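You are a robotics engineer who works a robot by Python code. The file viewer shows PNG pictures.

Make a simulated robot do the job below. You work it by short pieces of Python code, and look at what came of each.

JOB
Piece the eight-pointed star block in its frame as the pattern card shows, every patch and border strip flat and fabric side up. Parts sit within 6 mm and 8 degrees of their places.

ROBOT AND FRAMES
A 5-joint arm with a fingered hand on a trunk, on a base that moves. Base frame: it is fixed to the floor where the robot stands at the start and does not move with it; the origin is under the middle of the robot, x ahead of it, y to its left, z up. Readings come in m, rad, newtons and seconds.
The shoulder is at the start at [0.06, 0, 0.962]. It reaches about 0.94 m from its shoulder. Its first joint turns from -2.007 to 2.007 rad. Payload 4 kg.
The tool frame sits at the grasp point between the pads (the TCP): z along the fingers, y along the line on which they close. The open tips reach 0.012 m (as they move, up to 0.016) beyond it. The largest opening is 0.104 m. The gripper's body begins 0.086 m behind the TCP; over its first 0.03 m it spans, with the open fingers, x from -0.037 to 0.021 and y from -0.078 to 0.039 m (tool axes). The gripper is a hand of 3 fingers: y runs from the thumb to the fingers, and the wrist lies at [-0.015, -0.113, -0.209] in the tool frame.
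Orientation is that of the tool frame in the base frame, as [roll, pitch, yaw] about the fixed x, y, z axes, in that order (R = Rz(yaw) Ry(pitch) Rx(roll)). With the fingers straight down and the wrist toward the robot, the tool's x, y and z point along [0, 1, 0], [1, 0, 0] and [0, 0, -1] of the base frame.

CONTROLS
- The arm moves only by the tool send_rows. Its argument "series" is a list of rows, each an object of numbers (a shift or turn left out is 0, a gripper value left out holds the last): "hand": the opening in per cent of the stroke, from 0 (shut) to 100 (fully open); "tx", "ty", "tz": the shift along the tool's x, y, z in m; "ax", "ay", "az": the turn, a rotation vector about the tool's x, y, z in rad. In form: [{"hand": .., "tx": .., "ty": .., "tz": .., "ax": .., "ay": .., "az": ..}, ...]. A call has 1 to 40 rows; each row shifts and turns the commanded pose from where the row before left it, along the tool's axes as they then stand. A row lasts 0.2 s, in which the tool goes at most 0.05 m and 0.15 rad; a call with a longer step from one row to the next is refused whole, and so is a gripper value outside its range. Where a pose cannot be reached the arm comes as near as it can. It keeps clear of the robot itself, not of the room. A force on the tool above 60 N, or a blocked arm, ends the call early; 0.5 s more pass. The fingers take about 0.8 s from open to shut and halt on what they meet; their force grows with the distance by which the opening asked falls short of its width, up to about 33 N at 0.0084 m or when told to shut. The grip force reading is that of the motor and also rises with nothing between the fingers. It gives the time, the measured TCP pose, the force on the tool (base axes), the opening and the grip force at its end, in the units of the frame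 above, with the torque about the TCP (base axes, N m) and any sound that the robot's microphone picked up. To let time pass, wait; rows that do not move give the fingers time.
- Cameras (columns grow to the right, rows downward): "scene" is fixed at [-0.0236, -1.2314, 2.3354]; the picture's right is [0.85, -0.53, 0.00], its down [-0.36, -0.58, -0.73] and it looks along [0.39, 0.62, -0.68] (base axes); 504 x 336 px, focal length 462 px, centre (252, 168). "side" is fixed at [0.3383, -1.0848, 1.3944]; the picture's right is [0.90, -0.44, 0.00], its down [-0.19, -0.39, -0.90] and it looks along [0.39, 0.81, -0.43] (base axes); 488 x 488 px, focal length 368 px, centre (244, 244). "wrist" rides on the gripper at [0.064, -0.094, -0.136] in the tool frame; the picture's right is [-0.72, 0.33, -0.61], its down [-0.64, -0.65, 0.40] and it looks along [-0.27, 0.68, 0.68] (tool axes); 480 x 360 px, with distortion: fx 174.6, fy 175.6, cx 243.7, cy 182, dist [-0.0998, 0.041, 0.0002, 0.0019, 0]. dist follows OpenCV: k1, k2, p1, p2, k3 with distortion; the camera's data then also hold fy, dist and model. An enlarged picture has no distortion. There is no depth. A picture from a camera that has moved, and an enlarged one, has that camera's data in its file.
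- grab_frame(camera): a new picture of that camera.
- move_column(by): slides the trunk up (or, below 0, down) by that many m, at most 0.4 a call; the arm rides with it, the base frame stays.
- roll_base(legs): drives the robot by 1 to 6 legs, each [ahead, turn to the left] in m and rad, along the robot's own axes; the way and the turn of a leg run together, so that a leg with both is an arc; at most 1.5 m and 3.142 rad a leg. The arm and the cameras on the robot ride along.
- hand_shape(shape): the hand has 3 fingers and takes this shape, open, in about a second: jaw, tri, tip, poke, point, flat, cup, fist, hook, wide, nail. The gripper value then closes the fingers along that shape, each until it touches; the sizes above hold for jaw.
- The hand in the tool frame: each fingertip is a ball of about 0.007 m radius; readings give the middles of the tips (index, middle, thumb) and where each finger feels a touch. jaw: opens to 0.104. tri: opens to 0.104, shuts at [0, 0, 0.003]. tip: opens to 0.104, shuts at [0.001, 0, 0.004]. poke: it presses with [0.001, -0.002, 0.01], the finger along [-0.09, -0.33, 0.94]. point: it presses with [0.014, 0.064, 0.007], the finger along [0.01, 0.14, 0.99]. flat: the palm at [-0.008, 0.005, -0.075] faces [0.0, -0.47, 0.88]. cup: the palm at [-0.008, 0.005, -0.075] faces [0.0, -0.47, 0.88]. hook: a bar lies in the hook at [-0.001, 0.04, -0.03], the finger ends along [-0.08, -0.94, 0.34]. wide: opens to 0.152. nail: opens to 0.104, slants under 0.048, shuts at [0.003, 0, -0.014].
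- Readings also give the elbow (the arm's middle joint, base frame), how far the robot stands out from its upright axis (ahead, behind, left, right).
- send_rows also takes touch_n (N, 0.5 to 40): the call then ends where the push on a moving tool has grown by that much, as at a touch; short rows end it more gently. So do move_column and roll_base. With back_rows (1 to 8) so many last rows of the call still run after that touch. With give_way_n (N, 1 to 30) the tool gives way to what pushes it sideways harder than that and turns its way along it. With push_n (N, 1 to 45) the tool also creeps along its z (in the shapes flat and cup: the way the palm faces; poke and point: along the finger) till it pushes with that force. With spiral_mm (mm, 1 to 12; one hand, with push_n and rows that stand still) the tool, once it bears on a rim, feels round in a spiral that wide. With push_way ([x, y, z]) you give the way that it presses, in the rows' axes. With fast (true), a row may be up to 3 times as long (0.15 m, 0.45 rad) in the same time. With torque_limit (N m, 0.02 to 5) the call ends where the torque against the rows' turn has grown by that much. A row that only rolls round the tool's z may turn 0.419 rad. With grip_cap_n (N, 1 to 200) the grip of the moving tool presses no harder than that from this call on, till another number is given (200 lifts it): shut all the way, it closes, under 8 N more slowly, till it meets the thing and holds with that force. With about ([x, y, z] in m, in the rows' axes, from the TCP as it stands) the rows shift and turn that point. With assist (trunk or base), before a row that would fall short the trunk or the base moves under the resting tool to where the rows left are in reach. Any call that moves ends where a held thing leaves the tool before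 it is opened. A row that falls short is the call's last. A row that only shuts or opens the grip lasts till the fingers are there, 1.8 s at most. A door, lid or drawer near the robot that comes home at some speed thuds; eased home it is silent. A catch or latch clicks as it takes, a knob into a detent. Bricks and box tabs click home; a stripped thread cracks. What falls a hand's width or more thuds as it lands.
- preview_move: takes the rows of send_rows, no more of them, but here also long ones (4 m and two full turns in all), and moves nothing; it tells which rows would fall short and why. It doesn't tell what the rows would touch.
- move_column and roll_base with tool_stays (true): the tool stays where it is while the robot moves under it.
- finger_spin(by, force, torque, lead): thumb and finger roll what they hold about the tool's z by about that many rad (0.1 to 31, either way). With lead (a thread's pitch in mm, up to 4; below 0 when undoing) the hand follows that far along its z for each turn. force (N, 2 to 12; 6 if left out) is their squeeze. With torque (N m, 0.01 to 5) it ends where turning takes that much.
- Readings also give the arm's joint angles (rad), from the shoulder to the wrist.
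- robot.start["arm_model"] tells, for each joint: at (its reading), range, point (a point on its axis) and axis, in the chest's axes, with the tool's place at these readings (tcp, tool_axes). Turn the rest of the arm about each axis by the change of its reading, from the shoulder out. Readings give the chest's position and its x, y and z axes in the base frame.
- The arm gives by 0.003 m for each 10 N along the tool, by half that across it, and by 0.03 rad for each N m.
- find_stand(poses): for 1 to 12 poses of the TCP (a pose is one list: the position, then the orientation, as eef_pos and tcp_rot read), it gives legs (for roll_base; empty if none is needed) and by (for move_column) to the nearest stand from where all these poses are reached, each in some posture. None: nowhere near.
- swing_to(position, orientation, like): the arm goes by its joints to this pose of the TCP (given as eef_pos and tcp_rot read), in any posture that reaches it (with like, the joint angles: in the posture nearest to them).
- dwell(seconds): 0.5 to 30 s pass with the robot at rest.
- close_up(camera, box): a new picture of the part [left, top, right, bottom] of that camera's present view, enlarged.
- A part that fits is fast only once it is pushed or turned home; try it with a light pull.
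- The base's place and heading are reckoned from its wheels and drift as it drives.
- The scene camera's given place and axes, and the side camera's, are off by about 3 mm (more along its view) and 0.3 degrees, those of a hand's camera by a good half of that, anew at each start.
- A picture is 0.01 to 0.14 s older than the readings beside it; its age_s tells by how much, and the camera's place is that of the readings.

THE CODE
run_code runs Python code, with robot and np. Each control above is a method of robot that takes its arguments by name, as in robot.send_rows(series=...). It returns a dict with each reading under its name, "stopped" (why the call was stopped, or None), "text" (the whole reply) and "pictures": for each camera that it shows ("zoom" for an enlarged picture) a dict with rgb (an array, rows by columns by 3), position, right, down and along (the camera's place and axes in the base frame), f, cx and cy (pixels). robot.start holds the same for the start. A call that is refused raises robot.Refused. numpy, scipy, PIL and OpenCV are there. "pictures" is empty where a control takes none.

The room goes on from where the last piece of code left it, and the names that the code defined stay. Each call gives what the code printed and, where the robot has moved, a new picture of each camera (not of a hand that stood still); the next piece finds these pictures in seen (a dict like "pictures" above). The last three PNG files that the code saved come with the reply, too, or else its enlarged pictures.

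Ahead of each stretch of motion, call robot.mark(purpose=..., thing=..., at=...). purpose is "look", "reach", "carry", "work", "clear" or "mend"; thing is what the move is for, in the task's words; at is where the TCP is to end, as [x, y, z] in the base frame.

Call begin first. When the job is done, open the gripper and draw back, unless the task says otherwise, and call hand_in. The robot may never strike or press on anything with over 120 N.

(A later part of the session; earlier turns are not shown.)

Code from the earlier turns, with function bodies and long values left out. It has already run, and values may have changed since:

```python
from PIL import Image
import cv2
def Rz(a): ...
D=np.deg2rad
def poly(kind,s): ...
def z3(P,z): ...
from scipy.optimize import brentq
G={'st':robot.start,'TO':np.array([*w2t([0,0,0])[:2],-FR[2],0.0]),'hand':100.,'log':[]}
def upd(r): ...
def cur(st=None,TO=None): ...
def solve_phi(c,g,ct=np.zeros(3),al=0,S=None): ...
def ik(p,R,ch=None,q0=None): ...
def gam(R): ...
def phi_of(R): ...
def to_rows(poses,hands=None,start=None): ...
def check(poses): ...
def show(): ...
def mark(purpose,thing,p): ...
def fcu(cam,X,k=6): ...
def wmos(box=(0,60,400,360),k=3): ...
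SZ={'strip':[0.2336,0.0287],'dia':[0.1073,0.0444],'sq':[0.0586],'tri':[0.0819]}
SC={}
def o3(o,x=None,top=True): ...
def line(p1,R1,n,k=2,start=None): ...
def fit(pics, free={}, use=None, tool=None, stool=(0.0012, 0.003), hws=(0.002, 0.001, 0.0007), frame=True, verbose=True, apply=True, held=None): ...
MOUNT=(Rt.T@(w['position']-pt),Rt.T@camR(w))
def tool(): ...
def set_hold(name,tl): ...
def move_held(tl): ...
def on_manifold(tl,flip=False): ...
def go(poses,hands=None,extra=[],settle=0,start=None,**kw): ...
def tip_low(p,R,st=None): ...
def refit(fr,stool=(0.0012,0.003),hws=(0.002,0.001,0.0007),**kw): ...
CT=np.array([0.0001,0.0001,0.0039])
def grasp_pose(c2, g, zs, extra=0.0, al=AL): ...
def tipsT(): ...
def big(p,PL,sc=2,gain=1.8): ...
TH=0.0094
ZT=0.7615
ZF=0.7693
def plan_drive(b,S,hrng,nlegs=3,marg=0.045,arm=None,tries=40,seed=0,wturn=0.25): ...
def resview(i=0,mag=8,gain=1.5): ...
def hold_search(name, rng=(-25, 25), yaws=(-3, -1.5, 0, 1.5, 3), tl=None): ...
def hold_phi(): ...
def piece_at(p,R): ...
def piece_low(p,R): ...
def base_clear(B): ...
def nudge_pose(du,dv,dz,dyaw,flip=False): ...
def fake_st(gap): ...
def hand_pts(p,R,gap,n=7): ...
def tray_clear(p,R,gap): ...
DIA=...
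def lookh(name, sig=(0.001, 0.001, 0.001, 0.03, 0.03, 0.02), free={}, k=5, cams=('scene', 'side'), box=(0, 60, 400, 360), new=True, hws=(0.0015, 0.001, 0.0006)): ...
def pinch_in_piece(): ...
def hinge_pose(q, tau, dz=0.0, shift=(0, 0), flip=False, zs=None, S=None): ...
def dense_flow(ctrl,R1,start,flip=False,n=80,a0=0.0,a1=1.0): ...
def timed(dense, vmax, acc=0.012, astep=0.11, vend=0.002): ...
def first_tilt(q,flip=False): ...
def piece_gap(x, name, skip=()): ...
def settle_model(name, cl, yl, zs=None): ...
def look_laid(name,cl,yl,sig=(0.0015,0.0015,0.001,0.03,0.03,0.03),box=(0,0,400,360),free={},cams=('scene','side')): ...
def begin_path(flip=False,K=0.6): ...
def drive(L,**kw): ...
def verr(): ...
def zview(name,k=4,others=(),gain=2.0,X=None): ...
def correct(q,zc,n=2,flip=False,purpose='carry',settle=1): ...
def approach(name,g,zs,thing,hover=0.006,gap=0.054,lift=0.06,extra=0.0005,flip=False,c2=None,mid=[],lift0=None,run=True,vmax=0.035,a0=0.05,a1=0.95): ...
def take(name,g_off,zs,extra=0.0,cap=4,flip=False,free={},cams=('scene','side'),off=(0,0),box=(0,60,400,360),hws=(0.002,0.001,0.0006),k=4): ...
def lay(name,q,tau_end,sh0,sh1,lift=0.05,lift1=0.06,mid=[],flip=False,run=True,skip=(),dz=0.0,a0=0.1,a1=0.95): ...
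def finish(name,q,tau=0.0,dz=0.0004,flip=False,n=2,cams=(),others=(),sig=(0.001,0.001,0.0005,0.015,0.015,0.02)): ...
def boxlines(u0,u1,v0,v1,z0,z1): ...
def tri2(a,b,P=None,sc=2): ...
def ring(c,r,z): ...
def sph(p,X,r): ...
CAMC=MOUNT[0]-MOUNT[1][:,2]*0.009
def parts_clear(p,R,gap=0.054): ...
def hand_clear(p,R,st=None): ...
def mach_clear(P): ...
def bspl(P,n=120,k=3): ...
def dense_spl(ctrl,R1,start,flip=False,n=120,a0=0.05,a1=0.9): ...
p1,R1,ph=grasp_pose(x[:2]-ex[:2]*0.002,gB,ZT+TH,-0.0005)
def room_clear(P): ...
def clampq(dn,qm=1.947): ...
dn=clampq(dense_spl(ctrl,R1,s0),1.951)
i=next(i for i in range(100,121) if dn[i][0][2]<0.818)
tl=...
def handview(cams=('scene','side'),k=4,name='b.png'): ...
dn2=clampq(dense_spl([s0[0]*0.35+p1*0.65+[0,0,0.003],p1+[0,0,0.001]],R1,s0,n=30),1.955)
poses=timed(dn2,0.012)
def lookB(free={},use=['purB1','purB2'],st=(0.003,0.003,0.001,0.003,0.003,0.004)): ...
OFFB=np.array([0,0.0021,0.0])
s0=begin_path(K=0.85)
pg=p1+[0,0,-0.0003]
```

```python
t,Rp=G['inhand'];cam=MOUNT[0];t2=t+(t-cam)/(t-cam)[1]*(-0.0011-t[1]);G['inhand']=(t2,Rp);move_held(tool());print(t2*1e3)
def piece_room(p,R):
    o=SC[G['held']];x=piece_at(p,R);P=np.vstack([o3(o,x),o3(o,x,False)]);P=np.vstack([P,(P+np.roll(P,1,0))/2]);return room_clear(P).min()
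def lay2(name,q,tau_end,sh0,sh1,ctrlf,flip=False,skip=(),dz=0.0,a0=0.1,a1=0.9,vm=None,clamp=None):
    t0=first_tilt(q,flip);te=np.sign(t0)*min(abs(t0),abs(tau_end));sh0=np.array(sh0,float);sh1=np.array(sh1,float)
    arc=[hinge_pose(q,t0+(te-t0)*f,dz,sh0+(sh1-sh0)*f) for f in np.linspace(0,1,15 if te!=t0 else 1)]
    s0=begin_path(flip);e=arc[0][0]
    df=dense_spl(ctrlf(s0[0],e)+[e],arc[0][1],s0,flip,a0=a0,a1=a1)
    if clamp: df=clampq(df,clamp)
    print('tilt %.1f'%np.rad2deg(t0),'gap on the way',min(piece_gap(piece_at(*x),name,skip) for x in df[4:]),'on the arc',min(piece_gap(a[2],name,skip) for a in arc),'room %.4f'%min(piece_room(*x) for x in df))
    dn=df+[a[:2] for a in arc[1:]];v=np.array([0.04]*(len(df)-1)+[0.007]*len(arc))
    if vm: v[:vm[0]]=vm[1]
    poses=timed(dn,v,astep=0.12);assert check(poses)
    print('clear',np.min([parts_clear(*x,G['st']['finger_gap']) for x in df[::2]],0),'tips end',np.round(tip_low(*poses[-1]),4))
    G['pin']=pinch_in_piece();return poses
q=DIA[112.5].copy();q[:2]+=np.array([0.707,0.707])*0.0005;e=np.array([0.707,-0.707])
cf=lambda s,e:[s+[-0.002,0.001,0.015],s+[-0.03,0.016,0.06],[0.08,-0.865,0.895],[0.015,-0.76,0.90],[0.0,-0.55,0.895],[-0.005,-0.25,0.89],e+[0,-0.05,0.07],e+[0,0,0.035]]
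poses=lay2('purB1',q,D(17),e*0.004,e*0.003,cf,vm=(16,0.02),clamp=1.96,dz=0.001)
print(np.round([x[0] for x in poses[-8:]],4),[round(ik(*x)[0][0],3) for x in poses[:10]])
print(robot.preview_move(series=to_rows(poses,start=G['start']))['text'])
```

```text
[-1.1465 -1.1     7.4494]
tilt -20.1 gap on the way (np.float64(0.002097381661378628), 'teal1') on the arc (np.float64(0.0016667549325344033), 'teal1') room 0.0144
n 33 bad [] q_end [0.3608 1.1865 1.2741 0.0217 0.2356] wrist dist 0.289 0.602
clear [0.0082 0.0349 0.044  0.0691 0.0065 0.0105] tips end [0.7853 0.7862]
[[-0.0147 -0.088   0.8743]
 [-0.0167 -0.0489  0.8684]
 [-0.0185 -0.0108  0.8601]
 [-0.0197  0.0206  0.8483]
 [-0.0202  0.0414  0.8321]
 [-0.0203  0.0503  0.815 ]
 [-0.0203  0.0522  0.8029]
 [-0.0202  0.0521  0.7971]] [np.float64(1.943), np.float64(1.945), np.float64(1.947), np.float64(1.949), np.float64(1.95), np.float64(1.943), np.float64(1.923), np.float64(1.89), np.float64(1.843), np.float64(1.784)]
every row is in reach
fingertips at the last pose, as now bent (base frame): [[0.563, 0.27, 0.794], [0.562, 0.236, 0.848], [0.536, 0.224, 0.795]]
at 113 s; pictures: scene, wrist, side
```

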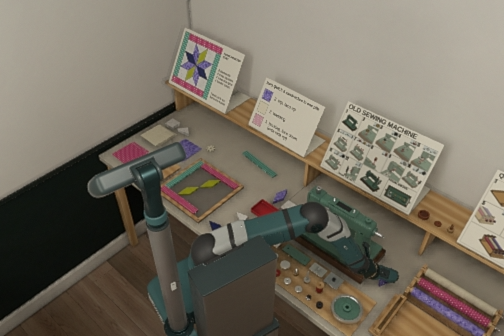

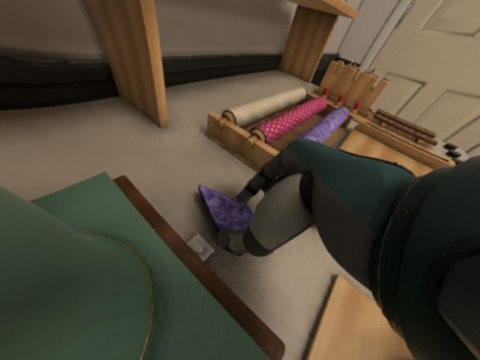

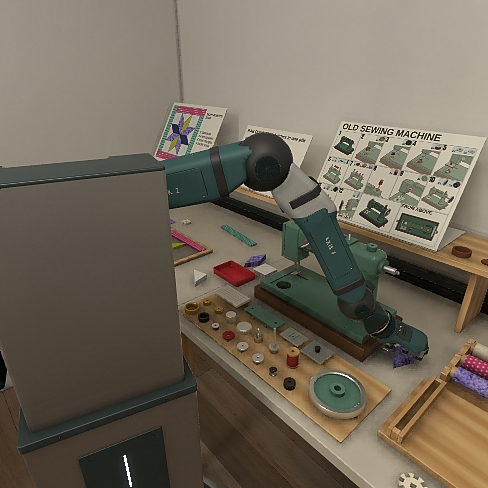

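```python
t,Rp=G['inhand'];G['inhand']=(np.array([-0.0007,-0.0011,0.0064]),Rp);move_held(tool())
poses=lay2('purB1',q,D(25),e*0.006,e*0.006,cf,vm=(16,0.02),clamp=1.958,dz=0.003)
mark('carry',G['thing'],hinge_pose(q,D(-13))[0]);go(poses,settle=1)
lookh('purB1',sig=(0.0015,0.0015,0.0015,0.04,0.04,0.02),box=(0,0,400,360),cams=('scene',),hws=(0.003,0.002,0.001,0.0006));verr();zview('purB1',others=['green1','green2'])
```

```text
tilt -20.1 gap on the way (np.float64(0.0035392815621005935), 'teal1') on the arc (np.float64(0.003446559167495561), 'teal1') room 0.0148
n 33 bad [] q_end [0.3635 1.178  1.2801 0.0246 0.2321] wrist dist 0.289 0.601
clear [0.0082 0.0349 0.044  0.0691 0.0065 0.0105] tips end [0.7887 0.7896]
t 120.1 stop None p [-0.0168  0.0507  0.8007] gam 42.72 phi 8.14 al -0.03 F [0.7, 0.9, 0.3] gap 0.0373 grip 3.7
   tips [[-0.0009, 0.0237, 0.0043], [-0.0077, -0.0046, -0.0545], [-0.0016, -0.029, 0.0028]] chest z 1.1615 {'touch': [[-0.0008, 0.0201, 0.0036], None, [0.0002, -0.0218, 0.0031]]}
   err mm [ 1.91 -0.06  0.31] deg [ 0.05 -0.   -0.1 ]
obs [232, 0] med res 0.27
   purB1 [-18.61  49.76 794.54  -7.15  19.89 112.61] moved [-0.39 -0.11 -0.24 -0.4   0.75  0.12] sd [0.63 0.78 1.25 1.43 1.37 0.79] n [11, 0]
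   tool [-17.23  50.46 801.22] moved [ 0.01 -0.01  0.01  0.    0.01  0.  ] sd [0.04 0.04 0.07 0.03 0.03 0.02]
   reading-vision [ 0.4   0.2  -0.52] in hand [-0.55 -1.46  6.67] change [ 0.15 -0.36  0.27] [-0.1  -0.85 -0.15] hold_phi 29.4 
   tips low [0.7898 0.7904] piece low [0.772  0.7875 0.8083 0.7929]
   vision-aim [ 1.51 -0.26  0.83] [-0.01  0.23 -0.07]
at 120 s; pictures: scene, wrist, side, b.png, a.png
```

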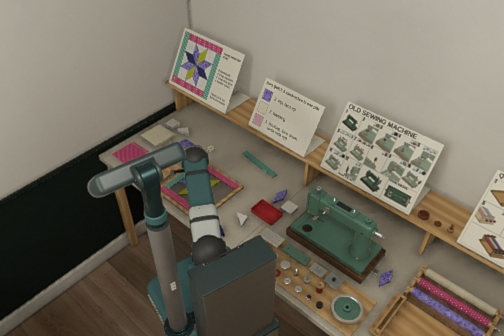

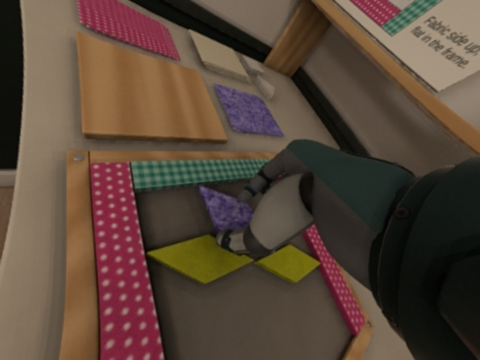

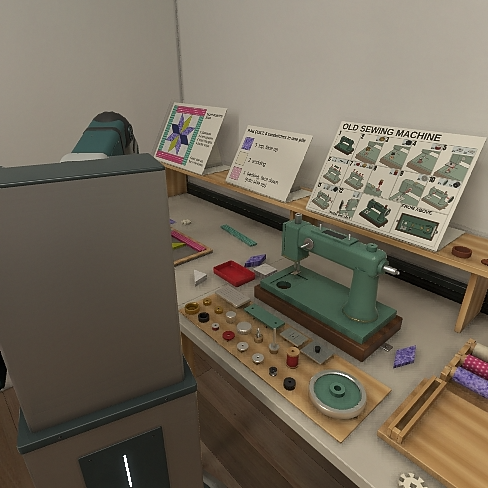

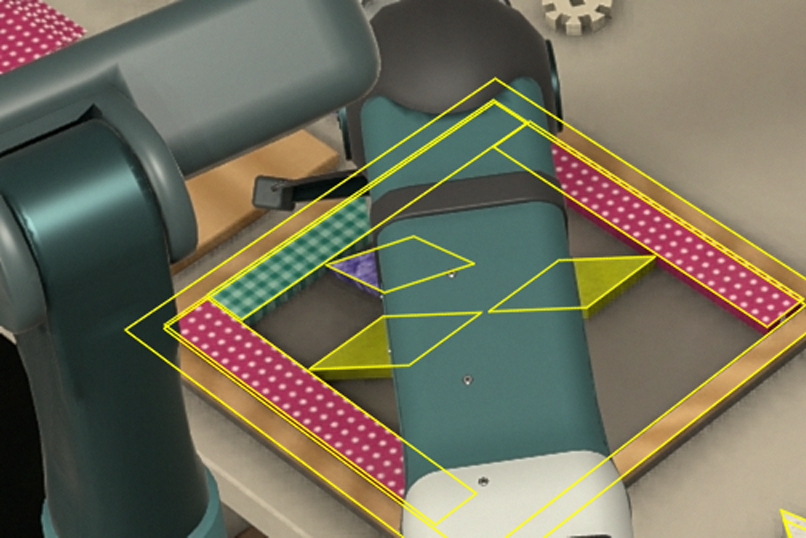

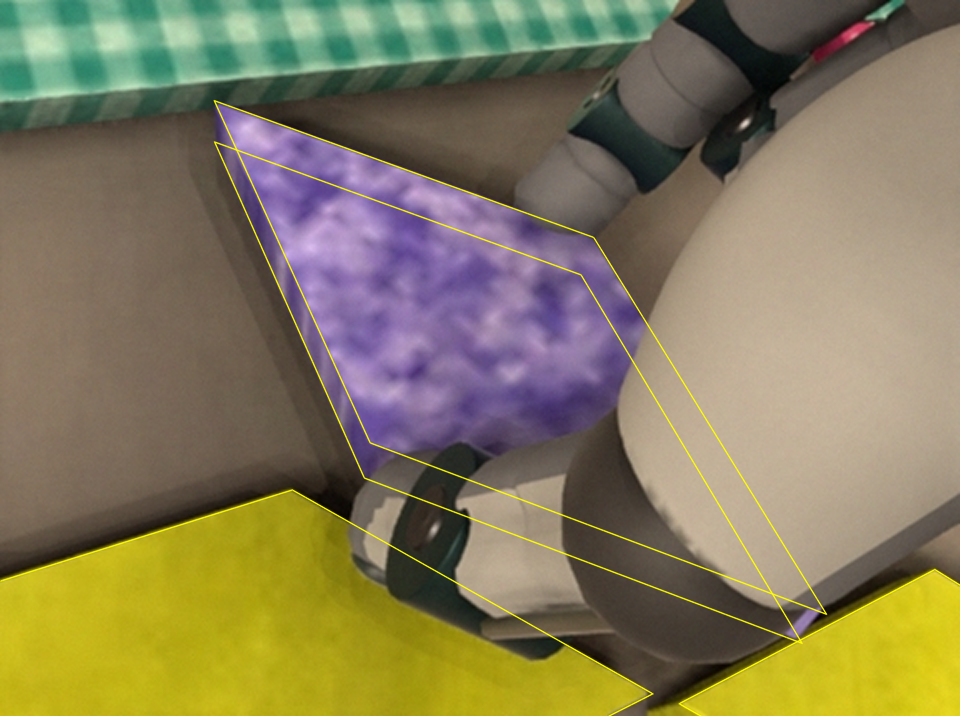

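```python
def tau_for(q,zobs,sgn,clear=0.001):
    f=lambda t:min(a-b for a,b in zip(tip_low(*hinge_pose(q,sgn*t)[:2]),zobs))-clear
    return 0.0 if f(0)>0 else sgn*brentq(f,0,0.6)
def predict_flat(name):
    # where the tilted piece comes to lie if its low corner stays
    o=SC[name];x=o['x'];B=z3(poly(o['kind'],SZ[o['kind']]),-TH/2);W=o3(o,top=False);low=W[:,2]<W[:,2].min()+0.001
    c=W[low].mean(0)-Rz(x[5])@B[low].mean(0);return np.r_[c[:2],ZF+TH/2,0,0,x[5]]
def gaps(name,x):
    from itertools import product
    o=SC[name];A=o3(o,x)[:,:2];out={}
    for k,oo in SC.items():
        if k==name or np.abs(oo['x'][:2]).max()>0.13: continue
        B=o3(oo)[:,:2];s=-1
        for P,Q in((A,B),(B,A)):
            for i in range(len(P)):
                e=P[(i+1)%len(P)]-P[i];n=np.array([e[1],-e[0]])/np.linalg.norm(e);s=max(s,((Q-P[i])@n).min())
        if s<0.005: out[k]=round(float(s*1e3),2)
    return out
ZP=ZF+TH
q=DIA[112.5].copy();q[:2]+=np.array([0.707,0.707])*0.0004;print(gaps('purB1',np.r_[q[:2],ZF+TH/2,0,0,q[2]]))
te=tau_for(q,(ZF,ZP),-1,0.0012);print(np.rad2deg(te))
def hinge_down(name,q,te,sh0=(0,0),sh1=(0,0),flip=False,cams=(),others=(),n=3,sig=(0.001,0.001,0.0007,0.02,0.02,0.02),K=0.6):
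    s0=begin_path(flip,K);t0=phi_of(s0[1])-D(hold_phi());sh0=np.array(sh0,float);sh1=np.array(sh1,float)
    arc=[hinge_pose(q,t0+(te-t0)*f,0,sh0+(sh1-sh0)*f)[:2] for f in np.linspace(0,1,10)]
    dn=[s0]+[a for a in arc if a[0][2]<s0[0][2]-0.002 or a is arc[-1]];poses=timed(dn,0.006);mark('carry',G['thing'],arc[-1][0]);print('move',np.round((arc[-1][0]-s0[0])*1e3,2))
    pin=pinch_in_piece();go(poses,settle=1)
    look_laid(name,*pin,cams=cams,sig=sig);verr();zview(name,others=others);xf=predict_flat(name)
    print('   would lie at',np.round(xf[[0,1,5]]*[1e3,1e3,57.3],2),'target',np.round(q*[1e3,1e3,57.3],2),gaps(name,xf))
hinge_down('purB1',q,te,e*0.0025,e*0.0003,others=['green1','green2'])
```

```text
{'teal1': 1.63, 'green1': 2.65, 'green2': 1.23}
-11.730145459929293
move [ -2.48   1.93 -10.09]
t 121.1 stop None p [-0.0184  0.0533  0.7894] gam 42.77 phi 8.19 al -0.09 F [-0.1, 0.1, 1.4] gap 0.0373 grip 4.0
   tips [[-0.0009, 0.0237, 0.0043], [-0.0077, -0.0046, -0.0545], [-0.0016, -0.029, 0.0028]] chest z 1.1615 {'touch': [[-0.0011, 0.0199, 0.0037], None, [-0.0018, -0.0232, 0.0042]]}
   err mm [ 1.88  0.84 -1.4 ] deg [-0.04 -0.16  0.08]
tilt now -11.2
obs [222] med res 0.30
   purB1 [-20.98  52.5  783.7   -4.    10.57 112.7 ] moved [ 0.01  0.02 -0.   -0.13  0.06  0.05] sd [0.37 0.49 0.63 0.99 1.   0.63] n [11]
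   tool [-19.27  52.8  790.39] moved [ 0.   -0.01  0.01  0.    0.01  0.  ] sd [0.04 0.04 0.07 0.02 0.03 0.02]
   reading-vision [ 0.84  0.53 -0.99] in hand [-0.05 -1.44  6.76] change [0.02 0.02 0.01] [-0.1  -0.11 -0.07] hold_phi 19.7 
   tips low [0.7789 0.7796] piece low [0.7693 0.7776 0.7889 0.7806]
   vision-aim [ 1.04  0.3  -0.41] [-0.08  0.14  0.15]
   would lie at [-19.68  51.12 112.7 ] target [-20.85  50.9  112.51] {'teal1': 1.47, 'green1': 2.94, 'green2': 2.38}
at 121 s; pictures: scene, wrist, side, a.png
```

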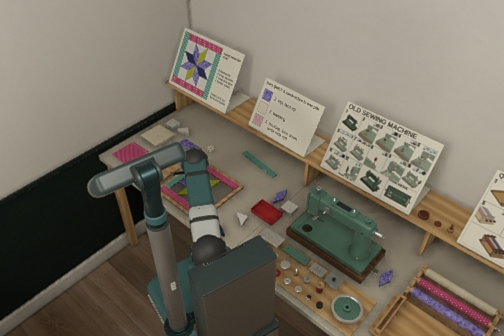

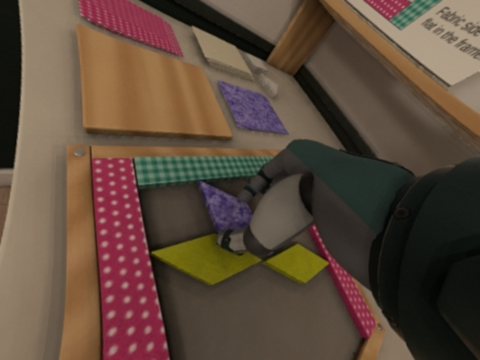

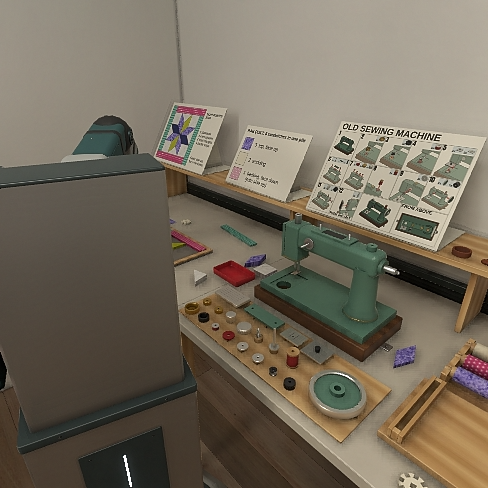

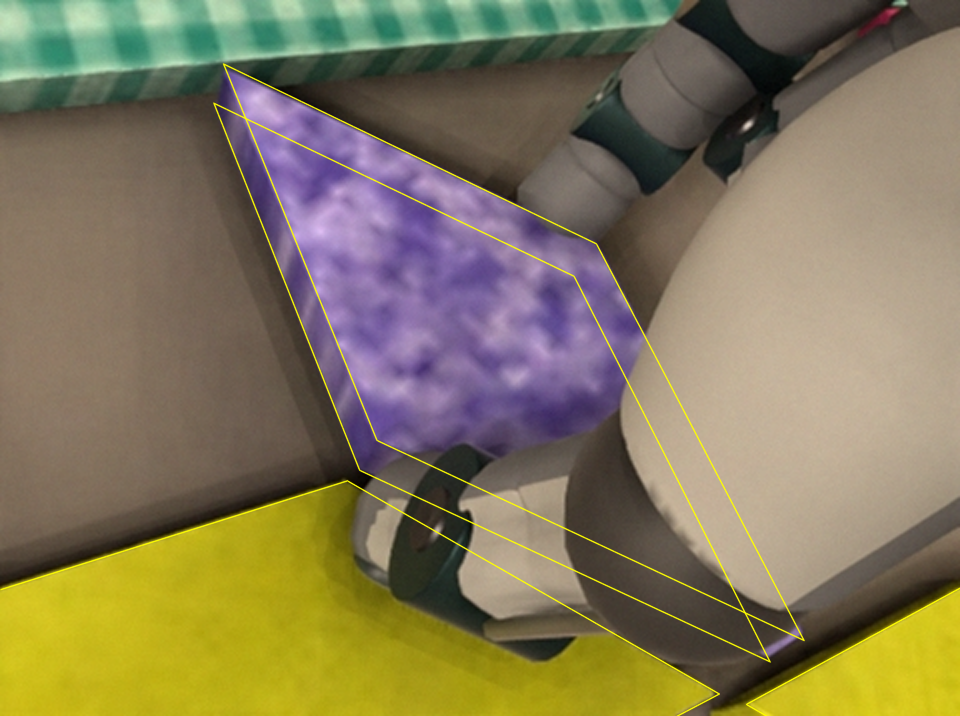

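```python
def shift_by(name,d,dyaw=0,flip=False,K=0.7,others=(),cams=(),sig=(0.0007,0.0007,0.0005,0.015,0.015,0.015),free={}):
    p,R=tool();c=p+R@CT+np.array(d);p1,R1,ph=solve_phi(c,gam(R)+dyaw,CT,0);s0=begin_path(flip,K);mark('carry',G['thing'],p1);print('move',np.round((p1-s0[0])*1e3,2))
    pin=pinch_in_piece();go(line(p1,R1,1,start=s0),settle=1)
    look_laid(name,*pin,cams=cams,sig=sig,free=free);verr();zview(name,others=others);xf=predict_flat(name)
    print('   would lie at',np.round(xf[[0,1,5]]*[1e3,1e3,57.3],2),gaps(name,xf))
shift_by('purB1',[-0.0012,-0.0005,0.0005],others=['green1','green2'],free={'green2':[0.0005,0.0005,0,0,0,0.005]})
```

```text
move [-0.9  -0.41  0.38]
t 121.5 stop None p [-0.0186  0.053   0.7897] gam 42.77 phi 8.19 al -0.09 F [-0.1, 0.0, 1.2] gap 0.0373 grip 4.0
   tips [[-0.0009, 0.0237, 0.0043], [-0.0077, -0.0046, -0.0545], [-0.0001, -0.0287, 0.0027]] chest z 1.1614 {'touch': [[-0.0021, 0.0201, 0.0039], None, [0.0007, -0.0223, 0.0035]]}
   err mm [ 1.84  0.68 -1.19] deg [ 0.04 -0.09 -0.06]
tilt now -11.3
obs [222] med res 0.26
   purB1 [-21.59  51.99 783.8   -4.04  10.54 112.45] moved [ 0.02  0.04  0.01 -0.15 -0.07 -0.2 ] sd [0.3  0.39 0.45 0.78 0.76 0.53] n [11]
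   green2 [-51.76  21.82 774.     0.     0.   -22.33] moved [-0.11  0.12  0.    0.    0.   -0.07] sd [0.17 0.09 0.   0.   0.   0.14] n [16]
   tool [-19.9   52.26 790.47] moved [ 0.    0.01 -0.01  0.    0.01 -0.  ] sd [0.04 0.05 0.08 0.02 0.03 0.02]
   reading-vision [ 1.25  0.71 -0.77] in hand [-0.03 -1.41  6.73] change [ 0.01  0.03 -0.02] [-0.19  0.    0.16] hold_phi 19.7 
   tips low [0.779  0.7799] piece low [0.7694 0.7776 0.789  0.7807]
   vision-aim [ 0.59 -0.04 -0.43] [ 0.02  0.2  -0.01]
   would lie at [-20.29  50.62 112.45] {'teal1': 1.88, 'green1': 2.35, 'green2': 1.44}
at 122 s; pictures: scene, wrist, side, a.png
```

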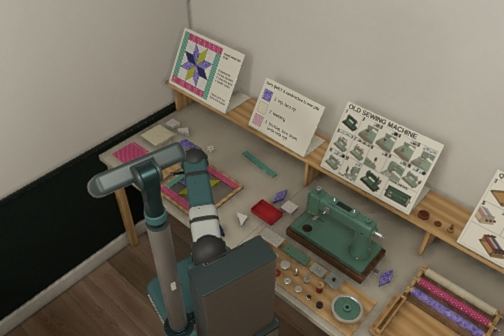

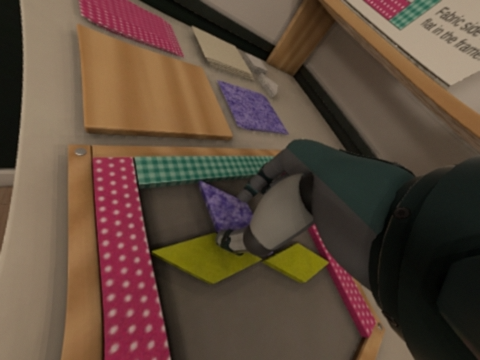

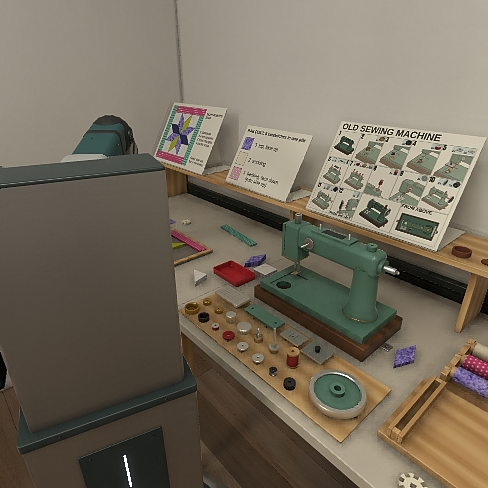

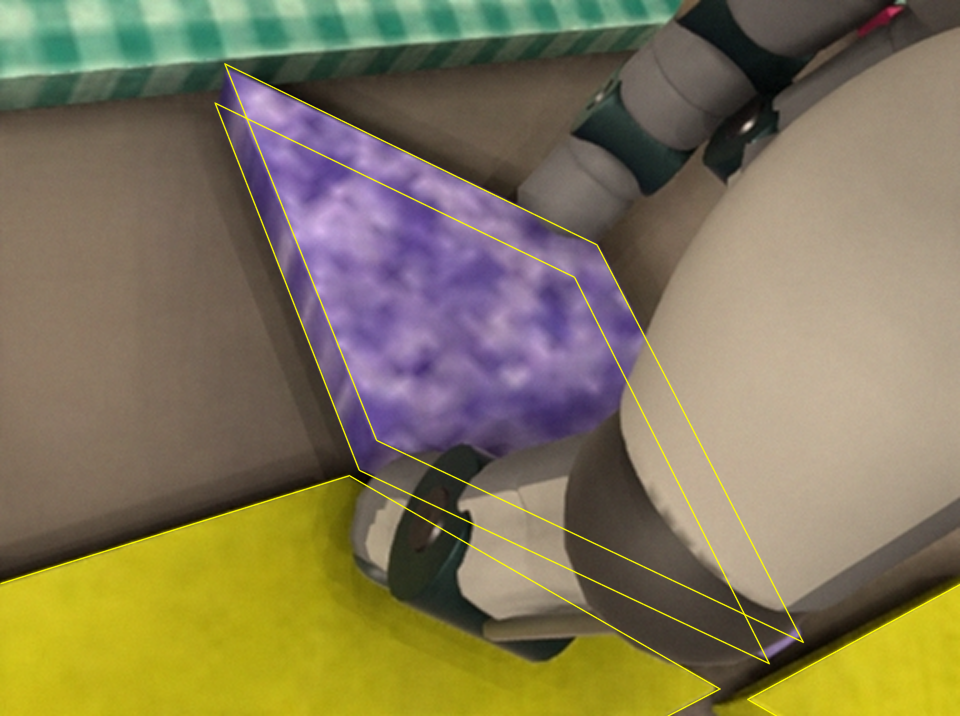

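```python
def drop(name,open_pct,up=0.0,flip=False,others=(),cams=(),free={},sig=(0.0015,0.0015,0.0003,0.005,0.005,0.03),d=(0,0),hws=(0.003,0.002,0.001,0.0006)):
    xf=predict_flat(name);mark('clear',G['thing'],tool()[0])
    if up or any(d):
        s0=begin_path(flip,1.0);go([on_manifold((s0[0]+[d[0],d[1],up],s0[1]),flip)],extra=[{'hand':float(open_pct)}]);xf[:2]+=d
    else:
        upd(robot.send_rows(series=[{'hand':float(open_pct)}]));show();G['tool']=None
    G['held']=None;SC[name]['x']=xf;seen_laid(name,others,cams,free,sig,hws)
def seen_laid(name,others=(),cams=(),free={},sig=(0.0015,0.0015,0.0003,0.005,0.005,0.03),hws=(0.003,0.002,0.001,0.0006),new=True):
    if new: G['pics']=[wmos((0,0,400,360))]+[fcu(cm,SC[name]['x'][:3],5) for cm in cams]
    xs,tl=fit(G['pics'],free={},use=[k for k in SC if SC[k]['ok'] and k!=name],verbose=False)
    refit({name:list(sig),**free},stool=(0.0003,0.001),hws=hws,tool=tl);zview(name,others=others);print('   gaps',gaps(name,SC[name]['x']))
drop('purB1',46,up=0.001,others=['green1','green2'],free={'green2':[0.001,0.001,0,0,0,0.01]})
```

```text
t 122.8 stop None p [-0.0203  0.0531  0.7928] gam 42.77 phi 8.19 al -0.09 F [-0.7, -0.3, -0.2] gap 0.047 grip 0.1
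   tips [[0.0005, 0.0298, 0.0045], [-0.0091, -0.0047, -0.0487], [0.0005, -0.0315, 0.0031]] chest z 1.1614 {}
   err mm [-0.37  0.88  1.33] deg [ 0.01 -0.29  0.21]
obs [222] med res 0.28
   purB1 [-20.75  50.11 773.98  -0.     0.   112.43] moved [-0.46 -0.5  -0.02 -0.    0.   -0.02] sd [0.26 0.33 0.3  0.28 0.28 0.47] n [12]
   green2 [-51.79  21.8  774.     0.     0.   -22.4 ] moved [-0.03 -0.02  0.    0.    0.   -0.07] sd [0.18 0.1  0.   0.   0.   0.18] n [15]
   tool [-20.56  51.58 792.35] moved [ 0.   -0.01  0.01  0.01  0.01  0.  ] sd [0.04 0.05 0.08 0.03 0.03 0.02]
   gaps {'teal1': 2.38, 'green1': 1.84, 'green2': 0.83}
at 123 s; pictures: scene, wrist, side, a.png
```

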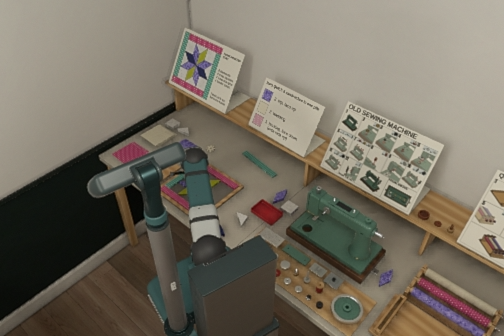

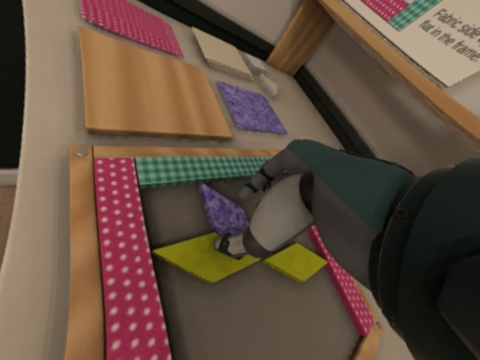

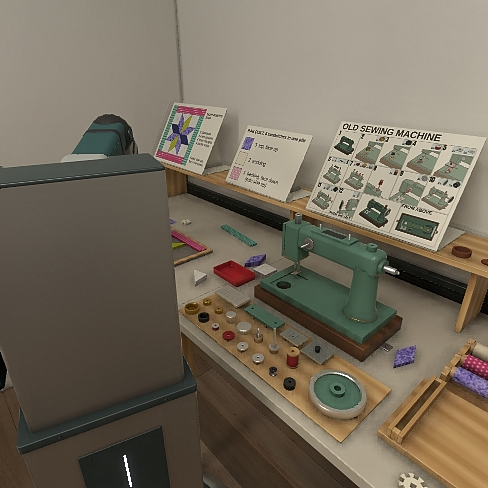

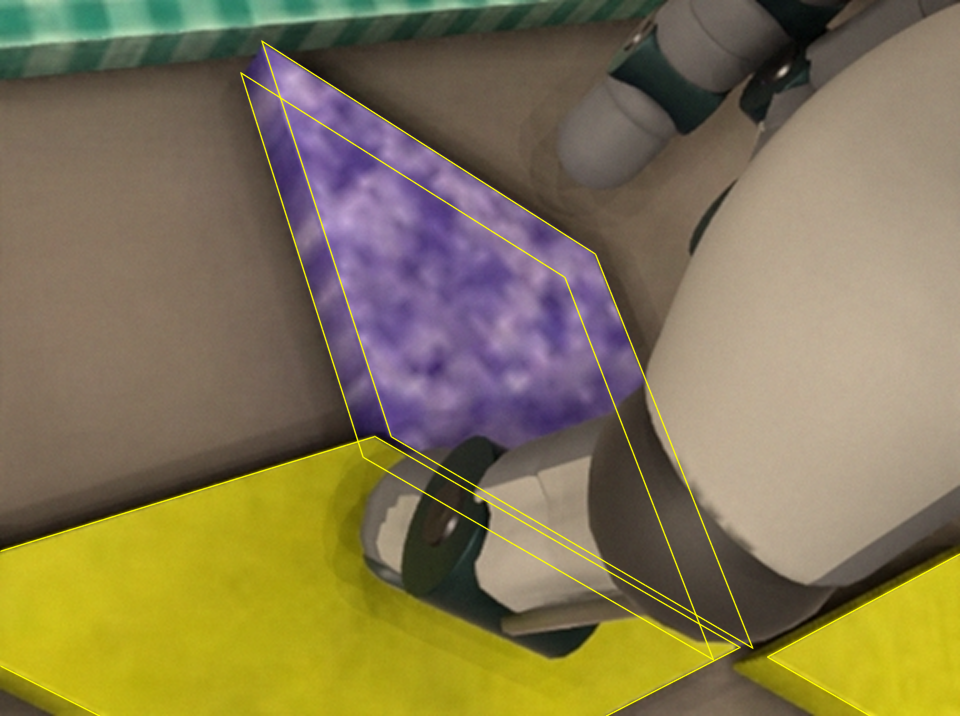

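```python
t=[fcu(cm,SC['purB2']['x'][:3],6) for cm in('scene','side')];cams_=G['cams']
fit(t,free={'purB2':[0.002,0.002,0,0,0,0.03]})
x=SC['purB2']['x'];gB=x[5]-D(67.5+1);ex=np.array([np.cos(gB+np.pi/2),np.sin(gB+np.pi/2),0])
p1,R1,ph=grasp_pose(x[:2]-ex[:2]*0.002,gB,ZT,0.0002);print(np.rad2deg(ph),ik(p1,R1)[0],parts_clear(p1,R1,0.049))
s0=begin_path();hv=p1+[-0.002,0.001,0.007]
ctrl=[s0[0]+[0,0,0.035],s0[0]+[0,-0.05,0.08],[-0.008,-0.25,0.885],[0.0,-0.55,0.89],[0.015,-0.76,0.895],[0.08,-0.87,0.89],hv+[-0.022,0.012,0.045],hv]
dn=clampq(dense_spl(ctrl,R1,s0),1.956);poses=timed(dn,np.r_[[0.04]*105,[0.02]*16],astep=0.12);check(poses)
print(np.min([parts_clear(*x_,0.049) for x_ in dn[::2]],0),[round(float(ik(*x_)[0][0]),3) for x_ in poses[-10:]],poses[-1][0],hv)
print(robot.preview_move(series=to_rows(poses+[(p1,R1)],start=s0))['text'])
```

```text
obs [16, 16] med res 0.46
   purB2 [ 152.47 -910.81  766.2     0.      0.     -0.97] moved [-0.33  0.26  0.    0.    0.   -0.03] sd [0.19 0.08 0.   0.   0.   0.19] n [16, 16]
28.3691393702903 [ 1.9458  1.2104  1.4459 -0.3063  0.7315] [-0.0002  0.0317  0.0403  0.0713  0.0121  0.0161]
n 34 bad [] q_end [ 1.946   1.1886  1.4687 -0.3073  0.7315] wrist dist 0.289 0.601
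[0.005  0.0329 0.0448 0.0728 0.0104 0.0144] [1.918, 1.939, 1.947, 1.95, 1.951, 1.95, 1.949, 1.948, 1.947, 1.946] [ 0.1469 -0.9109  0.7799] [ 0.1467 -0.9111  0.7799]
every row is in reach
fingertips at the last pose, as now bent (base frame): [[1.012, -0.647, 0.769], [0.965, -0.641, 0.812], [0.974, -0.598, 0.77]]
at 123 s; pictures: scene, wrist, side, 799_zoom.png, 800_zoom.png
```

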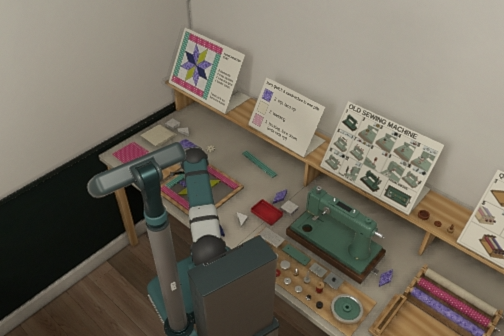

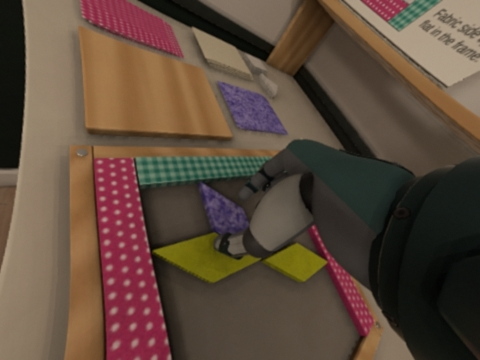

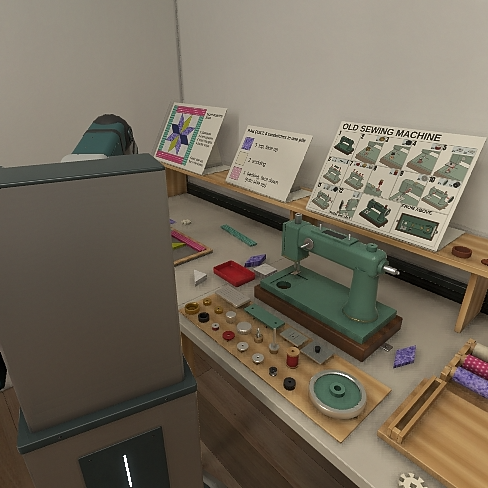

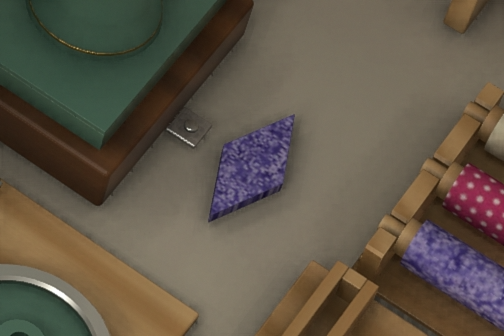

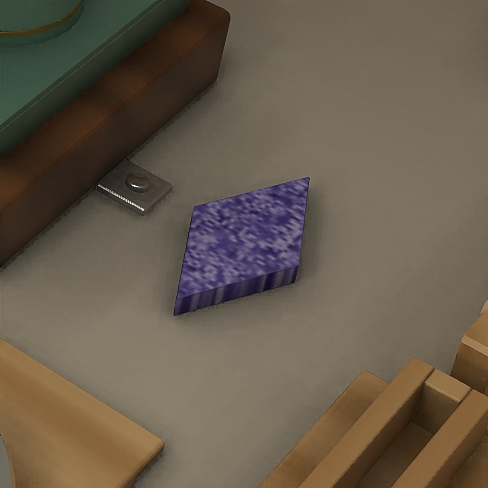

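```python
hv=p1+[-0.0035,-0.0002,0.007]
ctrl=[s0[0]+[0,0,0.035],s0[0]+[0,-0.05,0.08],[-0.008,-0.25,0.885],[0.0,-0.55,0.89],[0.015,-0.76,0.895],[0.08,-0.87,0.89],hv+[-0.022,0.012,0.045],hv]
dn=clampq(dense_spl(ctrl,R1,s0),1.958);poses=timed(dn,np.r_[[0.04]*105,[0.02]*16],astep=0.12);assert check(poses)
hands=[None]*len(poses);hands[5]=49.5
mark('reach',G['thing'],p1);go(poses,hands,settle=1)
lookB(use=['purB2']);zview('purB2',k=4);handview(k=5);print(p1)
```

```text
n 34 bad [] q_end [ 1.9487  1.1876  1.4713 -0.3089  0.7315] wrist dist 0.289 0.601
t 130.1 stop None p [ 0.1543 -0.9114  0.78  ] gam -69.27 phi 28.71 al -0.18 F [-0.9, 0.4, 0.1] gap 0.0496 grip 0.0
   tips [[-0.0005, 0.0315, 0.0048], [-0.0087, -0.0036, -0.0474], [-0.001, -0.0331, 0.0031]] chest z 1.1615 {}
   err mm [8.92 0.63 0.12] deg [-0.05 -0.38  0.37]
obs [11, 0, 0] med res 0.17
   tool [ 152.61 -909.95  779.93] moved [-1.71 -0.61 -0.07  0.01 -0.01 -0.03] sd [0.72 0.58 0.96 0.17 0.17 0.21]
   vision-aim [7.21 2.12 0.05] [-0.04 -0.39  0.34]
(np.float64(0.7685769596459109), np.float64(0.7687288256228642)) [0.0037 0.0337 0.0438 0.0685 0.0063 0.0103]
[ 0.1487 -0.9121  0.7729]
at 130 s; pictures: scene, wrist, side, a.png, b.png
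```

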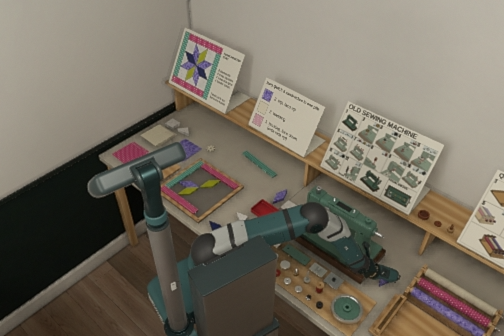

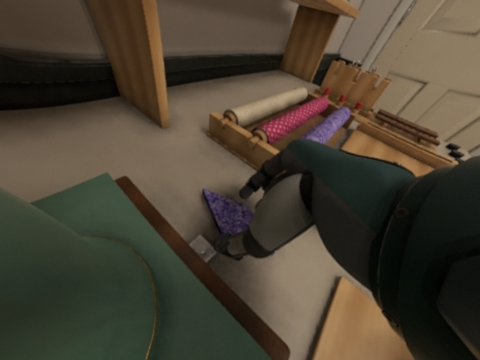

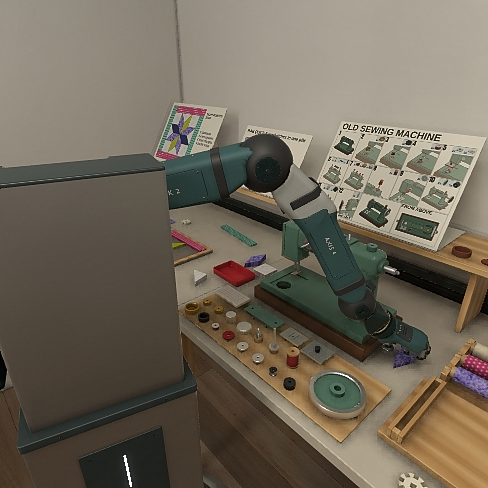

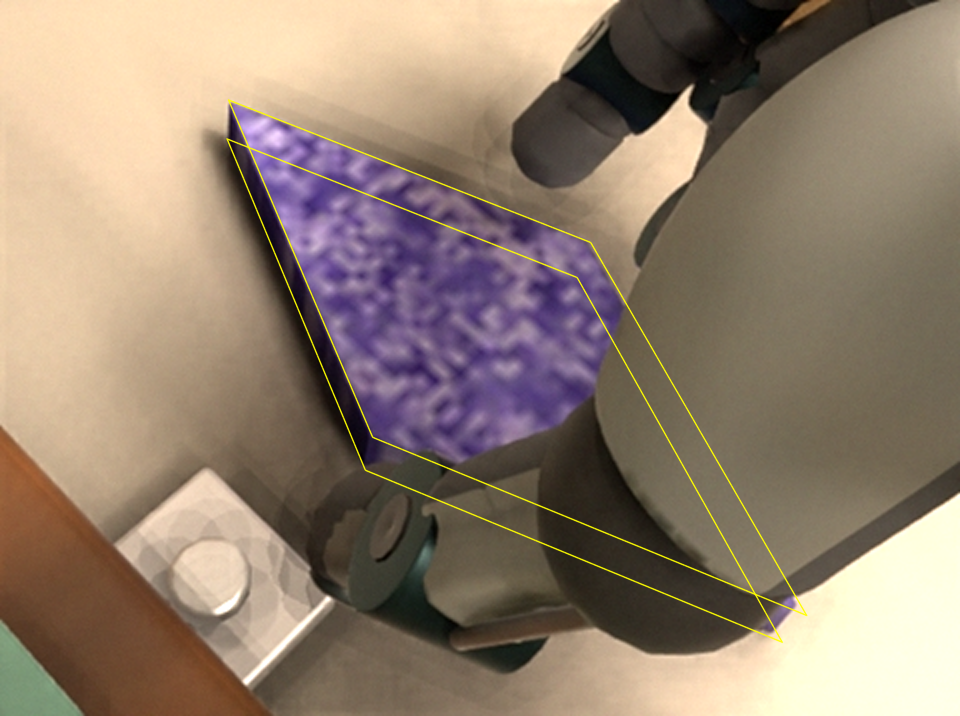

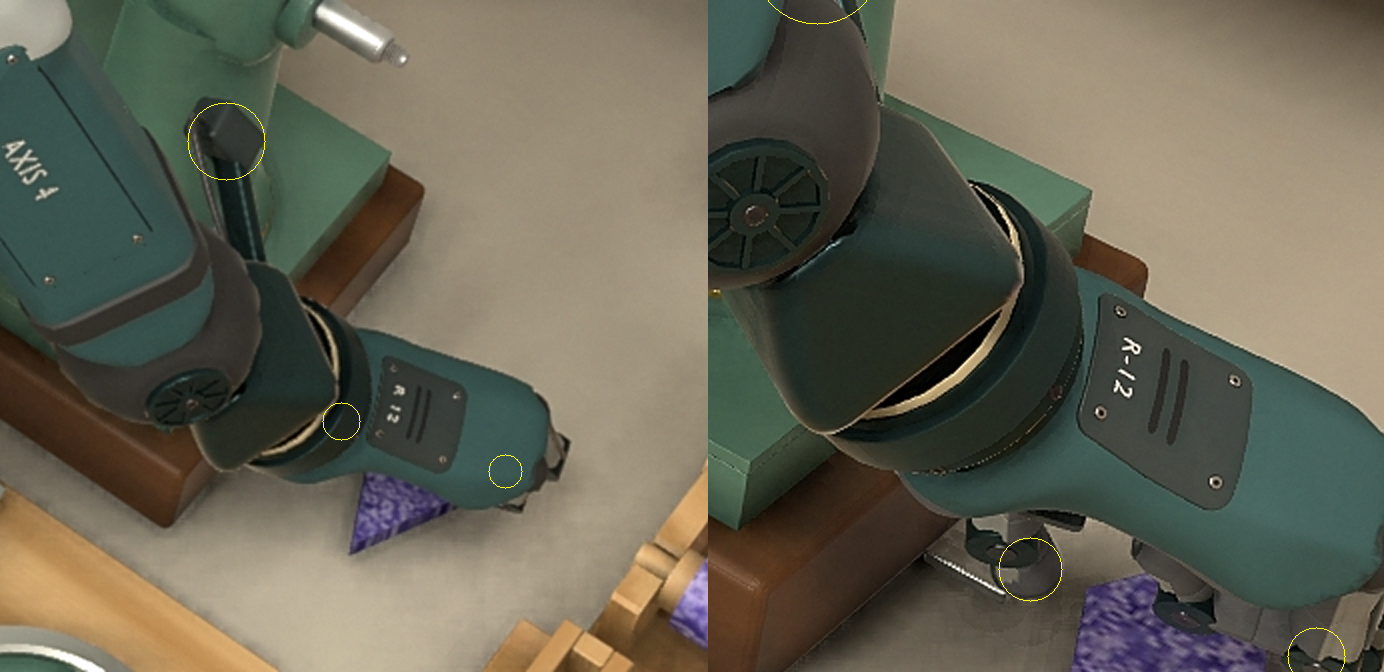

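```python
G['aim']=None;s0=begin_path();pg=p1+[0.0005,0.0,0.0];go(line(pg,R1,2,start=s0),settle=1)
lookB(use=['purB2'])
if tool()[0][2]<0.7738 and np.linalg.norm(G['st']['force'])<3:
    upd(robot.send_rows(series=[{'hand':0}],grip_cap_n=4));show();OFFB=G['tool'][0]-cur()[0];tl0=G['tool']
    G['pics']=[wmos((60,100,340,330))]+[fcu(cm,SC['purB2']['x'][:3],6) for cm in('scene','side')]
    xs,tl=fit(G['pics'],free={'purB2':[0.0015,0.0015,0,0,0,0.04]},use=['purB2'],stool=(0.0003,0.001),hws=(0.003,0.002,0.001,0.0007),frame=False,tool=tl0);G['tool']=tl
    set_hold('purB2',tool());print('in hand',G['inhand'][0]*1e3,hold_phi())
zview('purB2',k=4)
```

```text
t 130.8 stop None p [ 0.1499 -0.9142  0.7737] gam -69.56 phi 28.36 al 0.13 F [-0.8, 1.7, 0.7] gap 0.0496 grip 0.1
   tips [[-0.0005, 0.0315, 0.0048], [-0.0087, -0.0036, -0.0474], [-0.001, -0.0331, 0.0031]] chest z 1.1614 {}
   err mm [ 0.7  -2.11  0.82] deg [ 0.12  0.05 -0.09]
obs [13, 0, 0] med res 0.24
   tool [ 147.98 -912.3   773.92] moved [-1.97 -0.19  0.22 -0.    0.01  0.03] sd [0.52 0.52 0.79 0.17 0.17 0.21]
   vision-aim [-1.26 -0.2   1.03] [ 0.12  0.06 -0.06]
(np.float64(0.762382007100068), np.float64(0.7628890698208067)) [0.0007 0.0313 0.0415 0.072  0.012  0.016 ]
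at 131 s; pictures: scene, wrist, side, a.png
```

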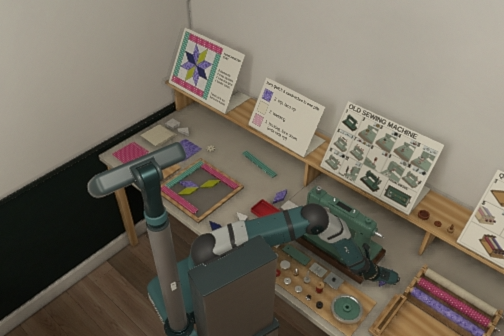

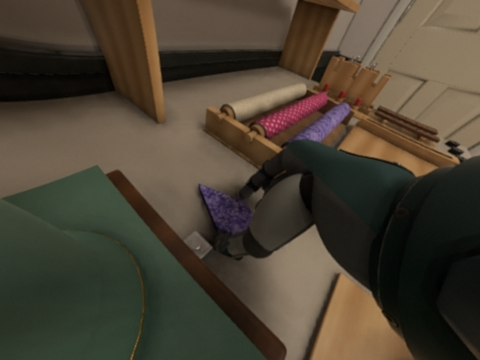

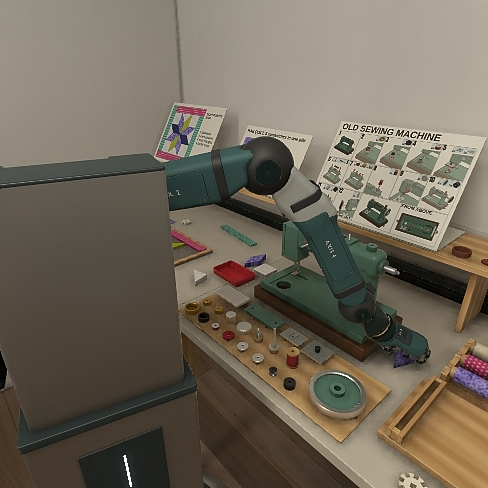

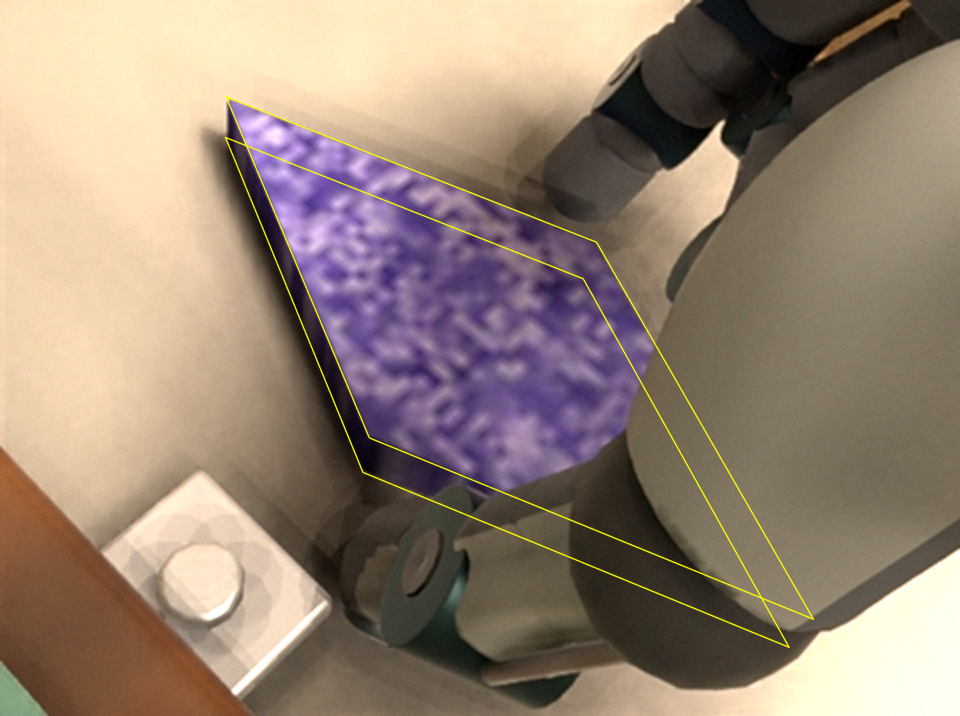

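```python
OFFB=G['tool'][0]-cur()[0];s0=begin_path(K=0.8);pg=p1+[0.0003,0.0002,0.0]
go([(pg,R1)],extra=[{'hand':0}],grip_cap_n=4)
G['pics']=[wmos((60,100,340,330))]+[fcu(cm,SC['purB2']['x'][:3],6) for cm in('scene','side')]
xs,tl=fit(G['pics'],free={'purB2':[0.0015,0.0015,0,0,0,0.04]},use=['purB2'],stool=(0.0008,0.002),hws=(0.003,0.002,0.001,0.0007),frame=False,tool=(cur()[0]+OFFB,cur()[1]));G['tool']=tl
set_hold('purB2',tool());print('in hand',G['inhand'][0]*1e3,hold_phi());zview('purB2',k=4)
```

```text
t 132.1 stop None p [ 0.1499 -0.9114  0.7716] gam -69.48 phi 28.42 al 0.28 F [0.4, 0.8, 0.7] gap 0.0373 grip 2.7
   tips [[0.0003, 0.025, 0.0036], [-0.0089, -0.0033, -0.05], [0.0005, -0.028, 0.003]] chest z 1.1614 {'touch': [[0.0004, 0.0192, 0.0032], None, [-0.0009, -0.024, 0.0049]]}
   err mm [ 0.81  0.54 -1.28] deg [ 0.28  0.05 -0.01]
obs [10, 3, 6] med res 0.43
   purB2 [ 153.87 -908.11  766.2     0.      0.     -1.39] moved [ 1.4   2.7   0.    0.    0.   -0.42] sd [0.92 0.46 0.   0.   0.   0.47] n [10, 3, 6]
   tool [ 147.7  -909.75  771.86] moved [-0.19 -0.3   0.05  0.   -0.    0.  ] sd [0.69 0.52 0.74 0.11 0.11 0.11]
in hand [2.8983 0.6532 8.0039] 28.420271134482864
at 132 s; pictures: scene, wrist, side, a.png
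```

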